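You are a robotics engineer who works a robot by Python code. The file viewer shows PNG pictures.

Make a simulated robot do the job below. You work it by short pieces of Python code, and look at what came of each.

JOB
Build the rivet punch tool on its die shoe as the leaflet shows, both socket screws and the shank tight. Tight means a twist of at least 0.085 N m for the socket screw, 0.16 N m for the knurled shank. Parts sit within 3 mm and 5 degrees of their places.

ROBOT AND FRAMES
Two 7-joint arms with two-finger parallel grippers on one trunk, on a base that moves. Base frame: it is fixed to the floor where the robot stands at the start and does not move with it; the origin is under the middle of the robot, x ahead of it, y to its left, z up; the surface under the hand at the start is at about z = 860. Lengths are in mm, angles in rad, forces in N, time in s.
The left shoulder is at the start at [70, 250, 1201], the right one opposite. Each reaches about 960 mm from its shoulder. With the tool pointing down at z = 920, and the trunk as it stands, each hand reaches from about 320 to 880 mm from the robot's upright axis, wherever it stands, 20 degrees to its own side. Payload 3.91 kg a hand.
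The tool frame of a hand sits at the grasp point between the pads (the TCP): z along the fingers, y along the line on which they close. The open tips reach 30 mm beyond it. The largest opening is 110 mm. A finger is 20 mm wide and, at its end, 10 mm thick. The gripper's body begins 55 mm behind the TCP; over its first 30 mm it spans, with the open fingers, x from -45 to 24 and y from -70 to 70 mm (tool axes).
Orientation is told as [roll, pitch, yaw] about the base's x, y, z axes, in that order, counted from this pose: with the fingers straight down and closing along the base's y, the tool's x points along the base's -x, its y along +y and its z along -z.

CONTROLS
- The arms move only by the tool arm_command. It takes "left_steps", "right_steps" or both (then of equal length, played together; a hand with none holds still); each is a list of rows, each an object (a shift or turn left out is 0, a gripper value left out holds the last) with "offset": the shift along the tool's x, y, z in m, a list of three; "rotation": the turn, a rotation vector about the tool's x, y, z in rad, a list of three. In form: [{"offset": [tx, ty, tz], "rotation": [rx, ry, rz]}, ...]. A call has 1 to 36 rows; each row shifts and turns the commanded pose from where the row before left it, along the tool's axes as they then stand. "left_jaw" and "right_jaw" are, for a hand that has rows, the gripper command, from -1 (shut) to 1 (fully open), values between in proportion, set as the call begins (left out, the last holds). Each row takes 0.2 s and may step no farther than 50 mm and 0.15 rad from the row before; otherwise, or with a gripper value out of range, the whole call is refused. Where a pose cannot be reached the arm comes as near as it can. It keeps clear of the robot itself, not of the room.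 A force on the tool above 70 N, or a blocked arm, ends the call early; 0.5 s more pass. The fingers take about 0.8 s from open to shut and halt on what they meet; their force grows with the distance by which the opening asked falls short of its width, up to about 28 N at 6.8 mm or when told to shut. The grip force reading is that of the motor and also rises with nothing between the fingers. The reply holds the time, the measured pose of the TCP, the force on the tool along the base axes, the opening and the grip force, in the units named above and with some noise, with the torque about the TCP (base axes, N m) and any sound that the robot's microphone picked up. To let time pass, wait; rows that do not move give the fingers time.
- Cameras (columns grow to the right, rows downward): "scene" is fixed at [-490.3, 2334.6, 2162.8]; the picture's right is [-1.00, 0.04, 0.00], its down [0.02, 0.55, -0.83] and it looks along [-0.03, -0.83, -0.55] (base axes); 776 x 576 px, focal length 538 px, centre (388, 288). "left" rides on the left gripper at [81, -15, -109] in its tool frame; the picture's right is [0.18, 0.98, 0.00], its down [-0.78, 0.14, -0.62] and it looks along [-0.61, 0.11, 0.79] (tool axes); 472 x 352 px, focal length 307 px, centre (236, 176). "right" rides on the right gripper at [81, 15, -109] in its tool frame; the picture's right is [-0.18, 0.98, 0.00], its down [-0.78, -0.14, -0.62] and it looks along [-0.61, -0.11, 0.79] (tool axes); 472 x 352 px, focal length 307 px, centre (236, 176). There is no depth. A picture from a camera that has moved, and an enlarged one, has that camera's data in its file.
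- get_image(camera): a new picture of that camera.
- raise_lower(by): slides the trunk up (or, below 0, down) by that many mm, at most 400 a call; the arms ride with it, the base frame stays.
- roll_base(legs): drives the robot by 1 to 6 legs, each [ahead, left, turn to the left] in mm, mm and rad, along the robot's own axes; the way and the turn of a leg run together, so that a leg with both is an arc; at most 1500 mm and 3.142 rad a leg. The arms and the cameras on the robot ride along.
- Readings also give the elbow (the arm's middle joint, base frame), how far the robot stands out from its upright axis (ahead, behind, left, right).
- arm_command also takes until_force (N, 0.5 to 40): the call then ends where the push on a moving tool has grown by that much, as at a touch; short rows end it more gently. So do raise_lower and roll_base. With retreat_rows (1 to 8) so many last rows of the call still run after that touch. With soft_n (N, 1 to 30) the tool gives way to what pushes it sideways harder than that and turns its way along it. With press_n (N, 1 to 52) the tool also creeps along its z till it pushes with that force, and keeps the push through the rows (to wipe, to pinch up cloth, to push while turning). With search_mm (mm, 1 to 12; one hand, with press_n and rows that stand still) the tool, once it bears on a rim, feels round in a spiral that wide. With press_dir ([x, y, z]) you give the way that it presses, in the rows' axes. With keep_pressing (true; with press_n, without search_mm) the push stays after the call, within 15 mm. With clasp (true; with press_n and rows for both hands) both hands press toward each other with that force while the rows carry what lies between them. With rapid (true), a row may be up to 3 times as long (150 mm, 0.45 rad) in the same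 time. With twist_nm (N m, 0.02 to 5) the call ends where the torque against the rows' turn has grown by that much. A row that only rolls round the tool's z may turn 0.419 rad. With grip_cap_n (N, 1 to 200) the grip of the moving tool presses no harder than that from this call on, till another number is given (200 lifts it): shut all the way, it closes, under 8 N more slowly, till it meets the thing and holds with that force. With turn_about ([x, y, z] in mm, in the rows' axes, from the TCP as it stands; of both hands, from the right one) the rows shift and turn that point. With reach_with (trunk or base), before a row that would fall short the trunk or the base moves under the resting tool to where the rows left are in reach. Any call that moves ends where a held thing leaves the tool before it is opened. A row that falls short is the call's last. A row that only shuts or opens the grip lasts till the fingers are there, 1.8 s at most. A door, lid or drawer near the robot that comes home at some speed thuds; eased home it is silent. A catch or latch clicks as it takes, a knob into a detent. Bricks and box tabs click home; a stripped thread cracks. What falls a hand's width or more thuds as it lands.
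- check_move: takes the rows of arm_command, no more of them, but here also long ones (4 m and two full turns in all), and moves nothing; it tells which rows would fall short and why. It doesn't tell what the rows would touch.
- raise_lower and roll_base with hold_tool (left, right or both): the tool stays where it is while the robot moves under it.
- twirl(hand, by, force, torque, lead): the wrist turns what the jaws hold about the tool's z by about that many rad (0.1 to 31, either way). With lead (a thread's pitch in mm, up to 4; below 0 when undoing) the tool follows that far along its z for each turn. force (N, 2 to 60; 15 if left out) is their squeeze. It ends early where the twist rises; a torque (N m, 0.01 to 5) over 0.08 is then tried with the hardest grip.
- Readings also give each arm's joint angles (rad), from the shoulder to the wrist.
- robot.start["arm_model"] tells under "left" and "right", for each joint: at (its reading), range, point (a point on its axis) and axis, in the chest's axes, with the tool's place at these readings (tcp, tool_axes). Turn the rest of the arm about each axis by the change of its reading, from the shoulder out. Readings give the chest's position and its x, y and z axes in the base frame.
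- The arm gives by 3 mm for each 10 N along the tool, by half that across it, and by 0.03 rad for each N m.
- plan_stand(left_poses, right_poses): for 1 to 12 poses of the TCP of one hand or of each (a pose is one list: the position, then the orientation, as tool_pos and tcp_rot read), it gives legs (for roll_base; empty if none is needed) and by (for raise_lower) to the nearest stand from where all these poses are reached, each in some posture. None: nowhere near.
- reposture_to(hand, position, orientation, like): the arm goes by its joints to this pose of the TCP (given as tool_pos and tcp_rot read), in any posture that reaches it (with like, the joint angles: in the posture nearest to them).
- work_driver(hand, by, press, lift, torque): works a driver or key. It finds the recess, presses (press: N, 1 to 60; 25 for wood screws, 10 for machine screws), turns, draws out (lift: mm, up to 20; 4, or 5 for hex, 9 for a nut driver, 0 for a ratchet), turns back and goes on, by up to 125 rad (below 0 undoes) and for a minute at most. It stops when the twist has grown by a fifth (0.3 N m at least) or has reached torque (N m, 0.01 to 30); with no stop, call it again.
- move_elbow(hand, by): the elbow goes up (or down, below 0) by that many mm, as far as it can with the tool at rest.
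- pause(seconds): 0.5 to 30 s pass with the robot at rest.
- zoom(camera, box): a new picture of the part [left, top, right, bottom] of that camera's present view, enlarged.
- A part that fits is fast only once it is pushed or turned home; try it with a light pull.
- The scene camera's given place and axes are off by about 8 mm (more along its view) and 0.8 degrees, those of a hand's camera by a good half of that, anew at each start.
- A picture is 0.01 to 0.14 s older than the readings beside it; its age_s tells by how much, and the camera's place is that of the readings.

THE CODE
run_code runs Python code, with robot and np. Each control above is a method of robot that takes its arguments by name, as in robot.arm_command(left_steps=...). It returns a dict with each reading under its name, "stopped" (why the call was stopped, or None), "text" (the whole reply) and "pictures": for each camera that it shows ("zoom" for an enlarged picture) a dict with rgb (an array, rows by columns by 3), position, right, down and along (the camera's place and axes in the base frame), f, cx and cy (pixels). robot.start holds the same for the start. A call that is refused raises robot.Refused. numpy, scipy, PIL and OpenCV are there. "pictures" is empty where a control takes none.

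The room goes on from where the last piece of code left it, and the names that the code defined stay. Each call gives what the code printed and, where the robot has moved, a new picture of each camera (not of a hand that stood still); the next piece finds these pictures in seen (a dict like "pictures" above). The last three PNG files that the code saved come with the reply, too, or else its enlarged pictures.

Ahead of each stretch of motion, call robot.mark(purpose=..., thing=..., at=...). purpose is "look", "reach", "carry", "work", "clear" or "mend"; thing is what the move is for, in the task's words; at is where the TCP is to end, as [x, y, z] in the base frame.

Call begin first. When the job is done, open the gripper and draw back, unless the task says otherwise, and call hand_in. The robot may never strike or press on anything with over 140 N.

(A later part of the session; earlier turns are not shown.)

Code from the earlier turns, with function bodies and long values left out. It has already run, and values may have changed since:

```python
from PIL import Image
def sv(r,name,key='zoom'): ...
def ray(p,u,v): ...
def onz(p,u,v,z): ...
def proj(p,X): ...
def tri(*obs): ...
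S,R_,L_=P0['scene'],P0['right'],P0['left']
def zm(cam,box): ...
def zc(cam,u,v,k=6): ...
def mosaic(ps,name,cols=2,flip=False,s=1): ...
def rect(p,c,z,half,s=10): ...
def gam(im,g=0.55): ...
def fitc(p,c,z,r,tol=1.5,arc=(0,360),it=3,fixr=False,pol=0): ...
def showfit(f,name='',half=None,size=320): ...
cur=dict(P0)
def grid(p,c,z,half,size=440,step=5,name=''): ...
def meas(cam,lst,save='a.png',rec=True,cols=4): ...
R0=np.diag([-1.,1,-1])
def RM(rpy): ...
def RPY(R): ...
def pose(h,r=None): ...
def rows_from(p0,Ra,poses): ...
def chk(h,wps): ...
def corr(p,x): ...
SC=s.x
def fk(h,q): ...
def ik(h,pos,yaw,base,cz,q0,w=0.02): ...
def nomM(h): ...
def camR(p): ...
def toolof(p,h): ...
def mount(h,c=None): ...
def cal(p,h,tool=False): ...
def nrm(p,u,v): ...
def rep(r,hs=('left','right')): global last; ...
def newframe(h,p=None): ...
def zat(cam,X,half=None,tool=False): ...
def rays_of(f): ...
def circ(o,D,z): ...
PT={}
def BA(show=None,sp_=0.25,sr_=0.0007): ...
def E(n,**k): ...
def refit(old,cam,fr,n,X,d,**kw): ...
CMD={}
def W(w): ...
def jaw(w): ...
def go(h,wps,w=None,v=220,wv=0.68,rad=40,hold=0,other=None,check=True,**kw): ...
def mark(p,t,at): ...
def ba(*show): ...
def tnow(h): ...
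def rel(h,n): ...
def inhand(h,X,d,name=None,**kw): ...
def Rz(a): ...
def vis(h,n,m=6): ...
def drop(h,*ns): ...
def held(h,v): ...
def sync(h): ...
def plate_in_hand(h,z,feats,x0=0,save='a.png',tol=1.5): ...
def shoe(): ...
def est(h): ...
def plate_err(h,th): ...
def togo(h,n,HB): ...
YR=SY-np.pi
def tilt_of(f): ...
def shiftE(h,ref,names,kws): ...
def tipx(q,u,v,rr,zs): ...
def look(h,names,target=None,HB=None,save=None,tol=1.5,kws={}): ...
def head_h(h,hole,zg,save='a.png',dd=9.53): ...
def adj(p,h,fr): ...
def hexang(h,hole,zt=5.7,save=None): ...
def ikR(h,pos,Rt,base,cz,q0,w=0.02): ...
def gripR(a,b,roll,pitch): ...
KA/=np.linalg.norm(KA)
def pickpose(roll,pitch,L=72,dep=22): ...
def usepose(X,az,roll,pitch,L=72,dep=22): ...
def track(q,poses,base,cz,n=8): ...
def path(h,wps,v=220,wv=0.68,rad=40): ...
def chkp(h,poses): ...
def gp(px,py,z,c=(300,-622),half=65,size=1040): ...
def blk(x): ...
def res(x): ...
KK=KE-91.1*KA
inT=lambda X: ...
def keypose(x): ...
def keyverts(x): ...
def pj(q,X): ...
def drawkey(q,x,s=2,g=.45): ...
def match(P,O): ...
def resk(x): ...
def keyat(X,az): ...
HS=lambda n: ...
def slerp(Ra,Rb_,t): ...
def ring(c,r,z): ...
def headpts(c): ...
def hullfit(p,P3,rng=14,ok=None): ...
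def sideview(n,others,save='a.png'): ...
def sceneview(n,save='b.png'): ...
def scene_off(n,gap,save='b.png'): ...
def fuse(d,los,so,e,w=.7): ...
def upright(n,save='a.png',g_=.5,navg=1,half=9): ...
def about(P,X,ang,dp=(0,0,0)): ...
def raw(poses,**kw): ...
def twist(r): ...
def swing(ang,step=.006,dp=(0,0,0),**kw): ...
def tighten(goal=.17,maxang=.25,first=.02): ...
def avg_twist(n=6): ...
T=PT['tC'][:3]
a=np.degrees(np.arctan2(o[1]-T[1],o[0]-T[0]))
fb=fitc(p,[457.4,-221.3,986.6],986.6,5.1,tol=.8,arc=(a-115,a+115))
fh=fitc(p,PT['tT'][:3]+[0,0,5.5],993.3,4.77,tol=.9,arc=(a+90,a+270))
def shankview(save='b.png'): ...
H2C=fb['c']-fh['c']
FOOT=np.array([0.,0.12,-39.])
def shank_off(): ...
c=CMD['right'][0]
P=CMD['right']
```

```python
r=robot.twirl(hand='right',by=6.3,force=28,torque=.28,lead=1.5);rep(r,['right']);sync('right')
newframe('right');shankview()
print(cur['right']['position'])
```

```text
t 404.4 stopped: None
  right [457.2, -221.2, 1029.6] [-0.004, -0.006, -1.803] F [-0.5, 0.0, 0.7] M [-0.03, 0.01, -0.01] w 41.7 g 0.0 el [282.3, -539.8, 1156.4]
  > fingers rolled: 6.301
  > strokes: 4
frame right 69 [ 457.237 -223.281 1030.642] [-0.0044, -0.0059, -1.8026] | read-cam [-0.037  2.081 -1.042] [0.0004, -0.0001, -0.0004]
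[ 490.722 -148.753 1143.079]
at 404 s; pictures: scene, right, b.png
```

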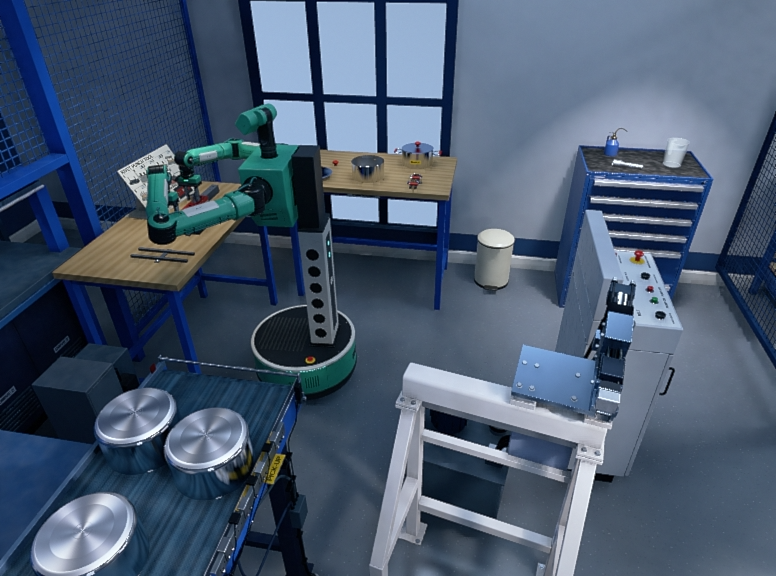

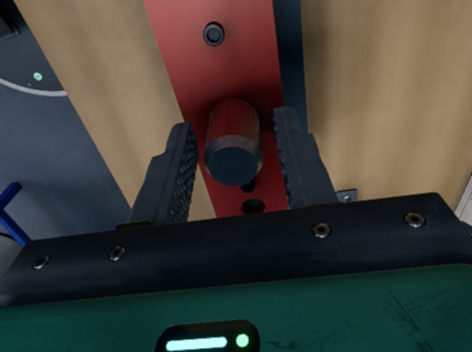

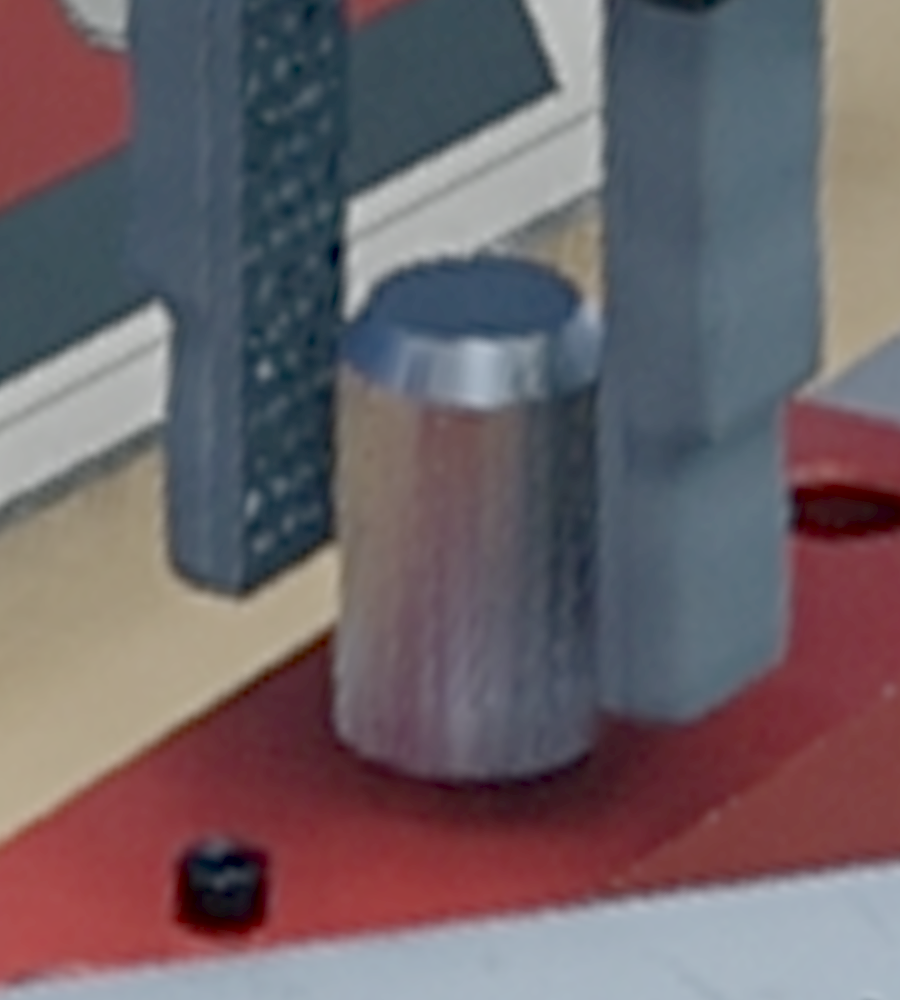

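```python
r=robot.twirl(hand='right',by=24,force=28,torque=.28,lead=1.5);rep(r,['right']);sync('right')
newframe('right');shankview()
print(r['text'][-500:])
```

```text
t 435.8 stopped: the twist at the wrist rose to the torque asked for
  right [457.2, -220.3, 1028.0] [-0.006, -0.013, -1.846] F [0.1, -0.1, -0.3] M [-0.03, -0.03, 0.01] w 41.5 g 0.1 el [285.2, -536.3, 1134.4]
  > fingers rolled: 12.27
  > strokes: 7
  > stopped: the twist at the wrist rose to the torque asked for
frame right 70 [ 458.677 -220.526 1027.68 ] [-0.004, -0.0149, -1.8456] | read-cam [-1.477  0.226  0.32 ] [-0.002, 0.0019, -0.0004]
ght_width: 41.5
right_grasp_force: 0.1
right_joint angles: [1.354, 0.627, -1.251, 1.922, -1.674, 1.822, -0.168]
right_elbow: [285.2, -536.3, 1134.4]
trunk travel left (down, up): [-636.0, 304.0]
robot x, y, heading: [-56.2, -18.9, -0.122]
stands out: [593.0, 290.0, 643.0, 546.0]
chest position: [-49.5, -20.3, 1200.3]
chest axes: [[0.9922, -0.1242, -0.0039], [0.1242, 0.9923, -0.0005], [0.0039, 0.0, 1.0]]
fingers rolled: 12.27
strokes: 7
stopped: the twist at the wrist rose to the torque asked for
at 436 s; pictures: scene, b.png
```

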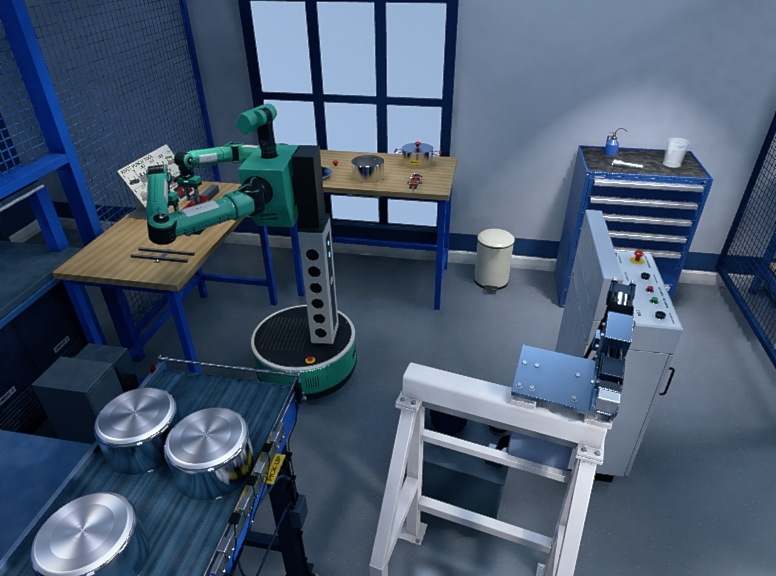

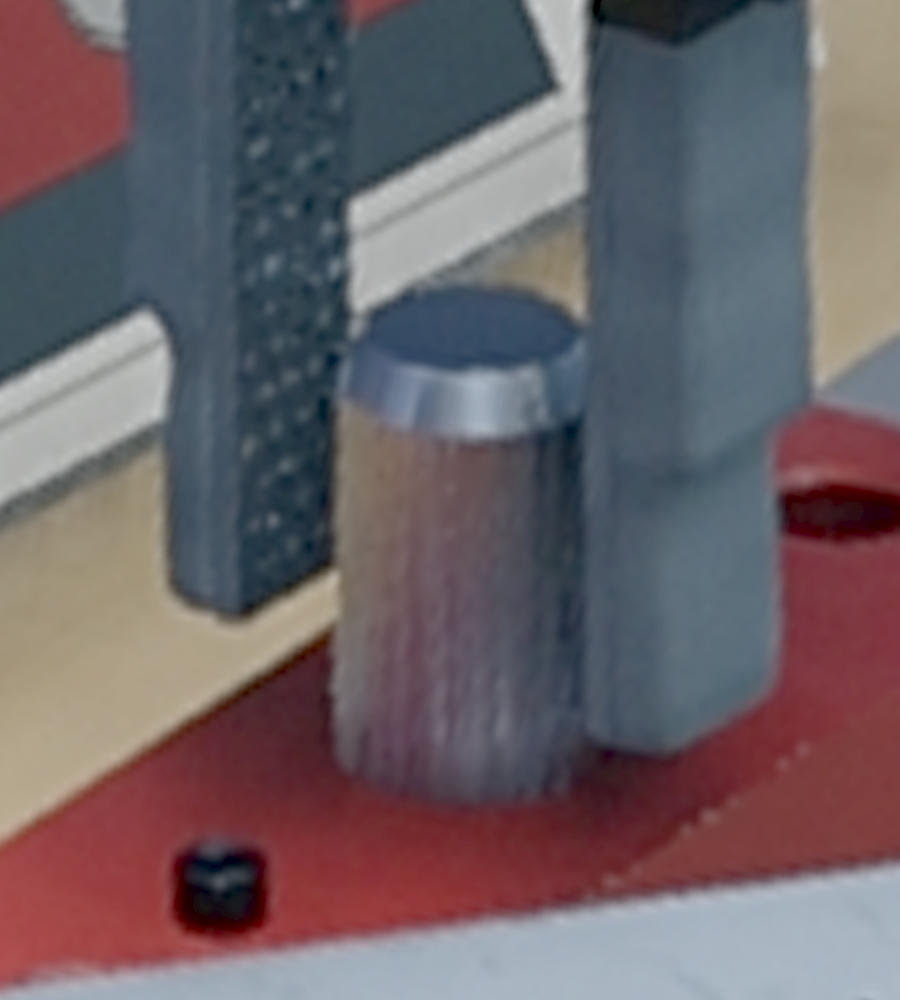

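```python
p=zat('right',T+[0,0,10],half=24);Image.fromarray(gam(np.asarray(p['rgb']),.55)).resize((944,704),Image.BICUBIC).save('a.png')
CMD['right']=est('right');c=CMD['right'][0]
mark('clear','finished rivet punch tool',[440,-330,1140])
r=go('right',[[c[0],c[1],1100,-1.83],[440,-330,1140,YR]],w=70,rad=25)
newframe('right')
u,v=proj(corr(S,SC),T+[0,0,-40]);r=robot.zoom(camera='scene',box=[int(u-65),int(v-48),int(u+65),int(v+48)]);Image.fromarray(gam(np.asarray(r['pictures']['zoom']['rgb']),.65)).save('b.png')
```

```text
t 437.6 stopped: None
  right [440.0, -331.7, 1139.4] [-0.001, 0.002, -1.772] F [-0.4, 0.4, 0.0] M [-0.01, 0.02, 0.04] w 70.1 g 0.0 el [206.3, -610.3, 1241.3]
  > right joints allow a turn about the tool's z of: [3.491, -2.443]
  rows 6 read-cmd [ 0.  -1.7 -0.6] [-1.  2.  5.]
frame right 71 [ 440.56  -331.339 1139.937] [0.0015, 0.003, -1.7726] | read-cam [-0.56  -0.361 -0.537] [-0.0025, -0.001, 0.0006]
at 438 s; pictures: scene, right, a.png, b.png
```

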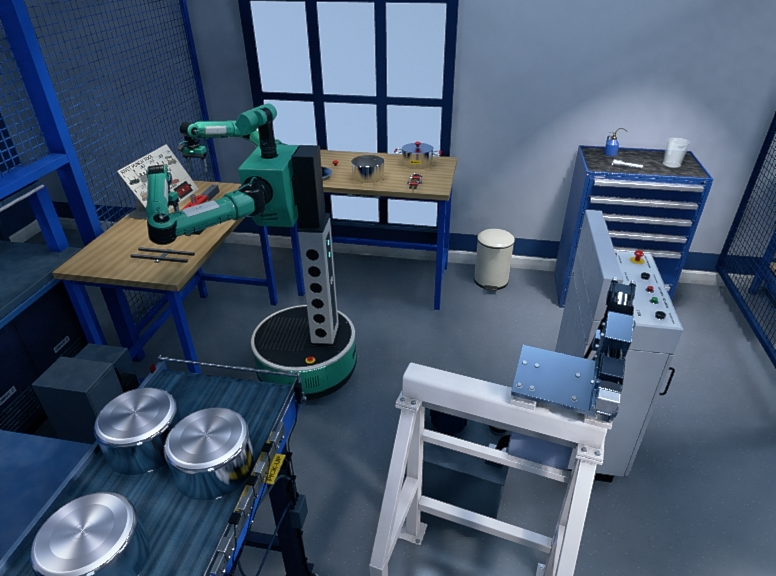

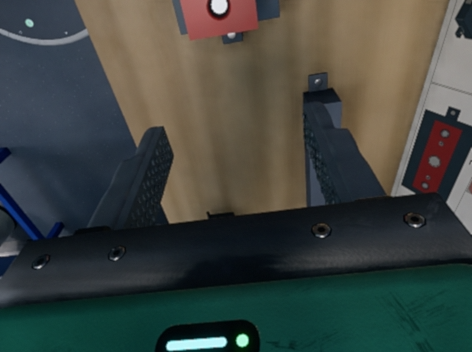

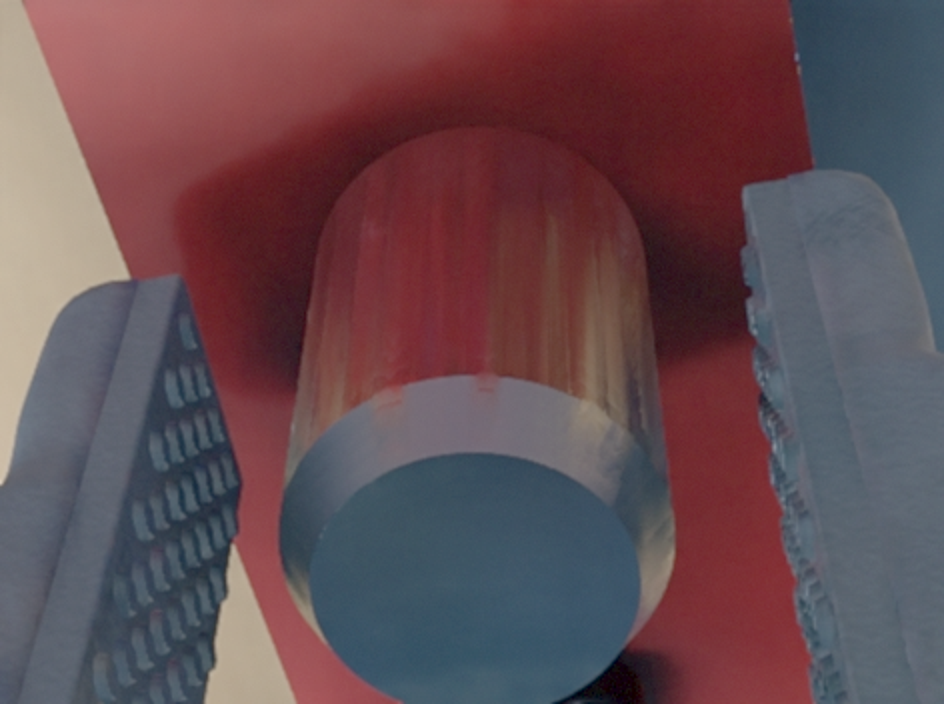

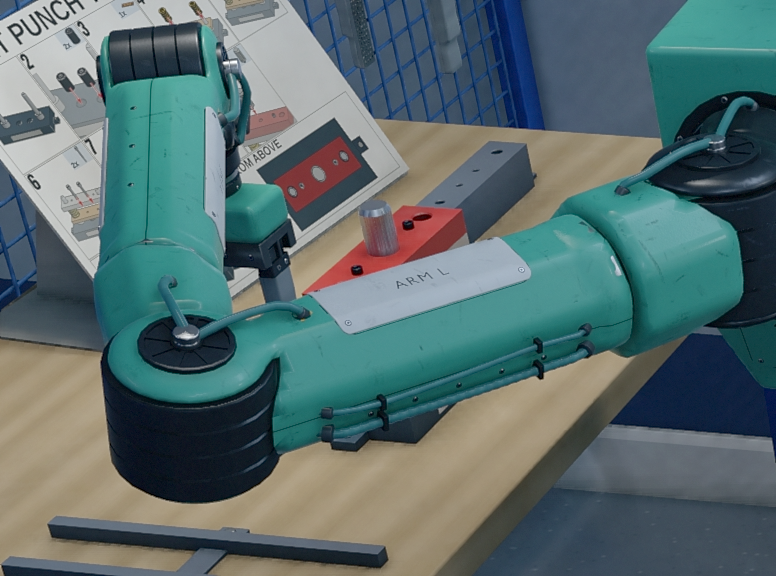

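```python
shankview('a.png')
m=meas('right',[E('topR',tol=2.5),E('tA',tol=2.5)],'b.png',rec=False)
u,v=proj(corr(S,SC),KK+40*KA);print(u,v);r=robot.zoom(camera='scene',box=[int(u-65),int(v-48),int(u+65),int(v+48)]);Image.fromarray(gam(np.asarray(r['pictures']['zoom']['rgb']),.65)).save('c.png')
```

```text
topR     [ 443.566 -289.468  980.969] d 11.82 n 48 rms 0.015
tA       [ 443.511 -289.564  988.8  ] d 18.91 n 46 rms 0.020
245.30564151593367 187.88489663018834
at 438 s; pictures: a.png, b.png, c.png
```

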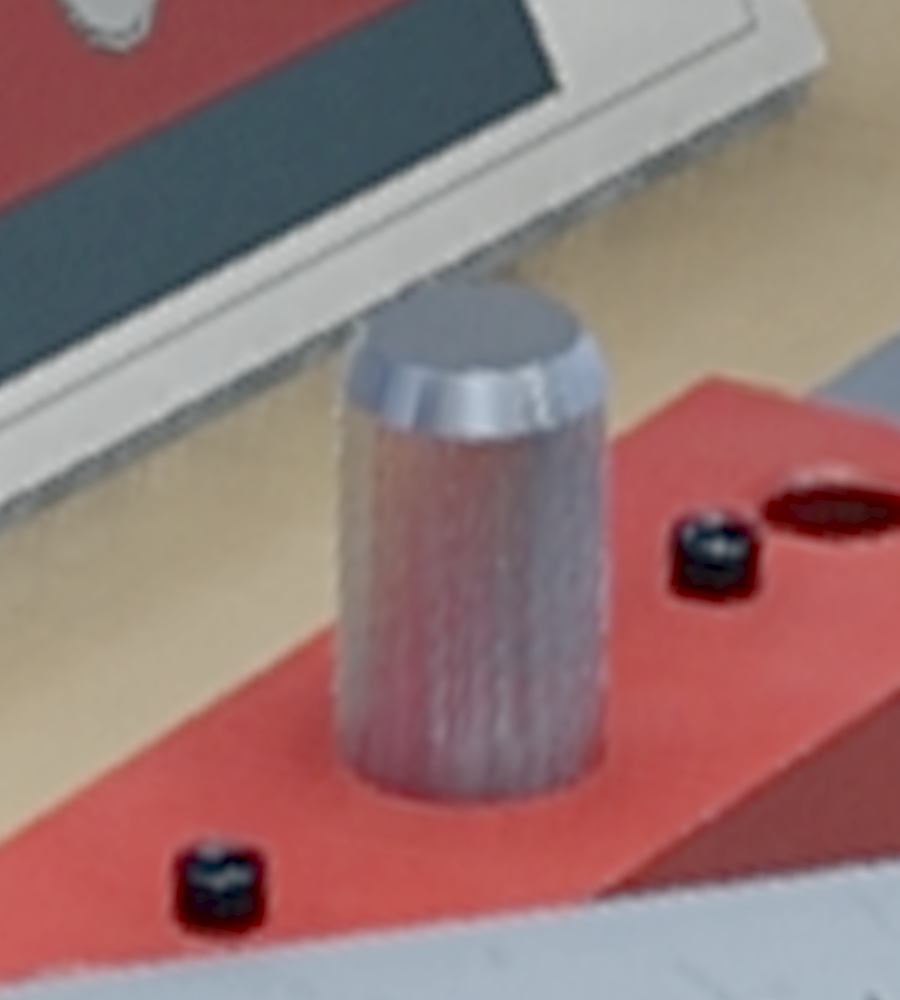

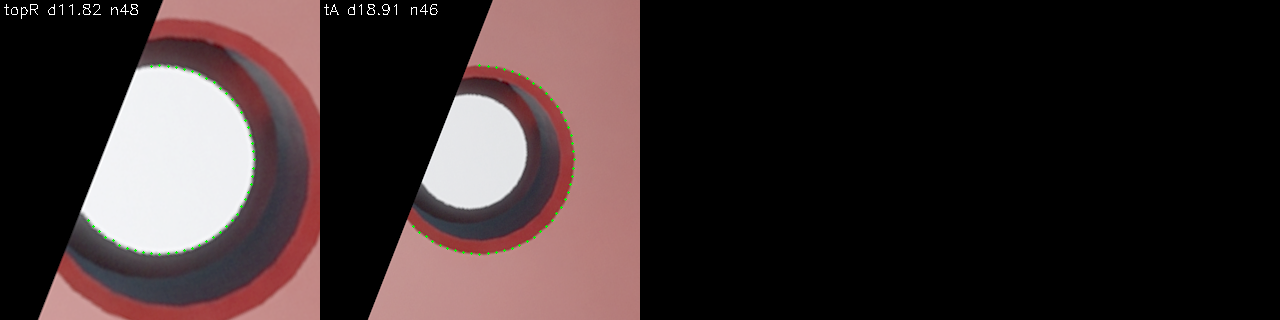

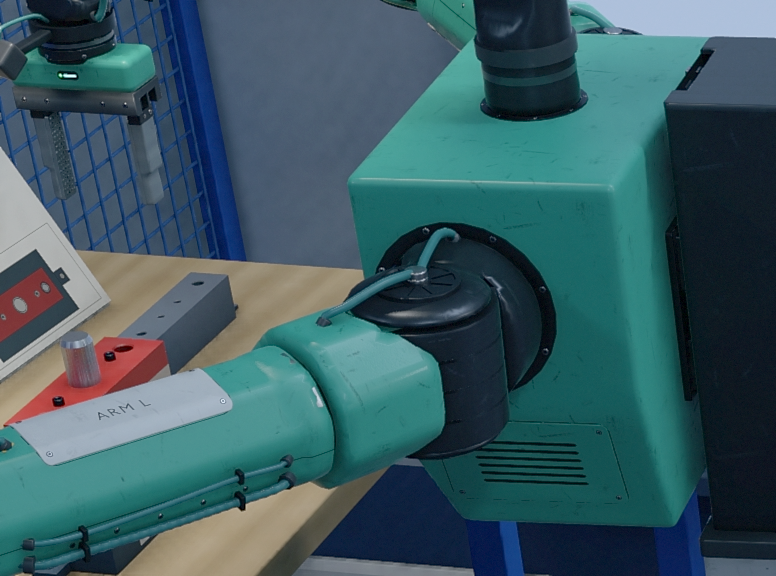

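Request:
hand_in()

```text
Handed in.
```

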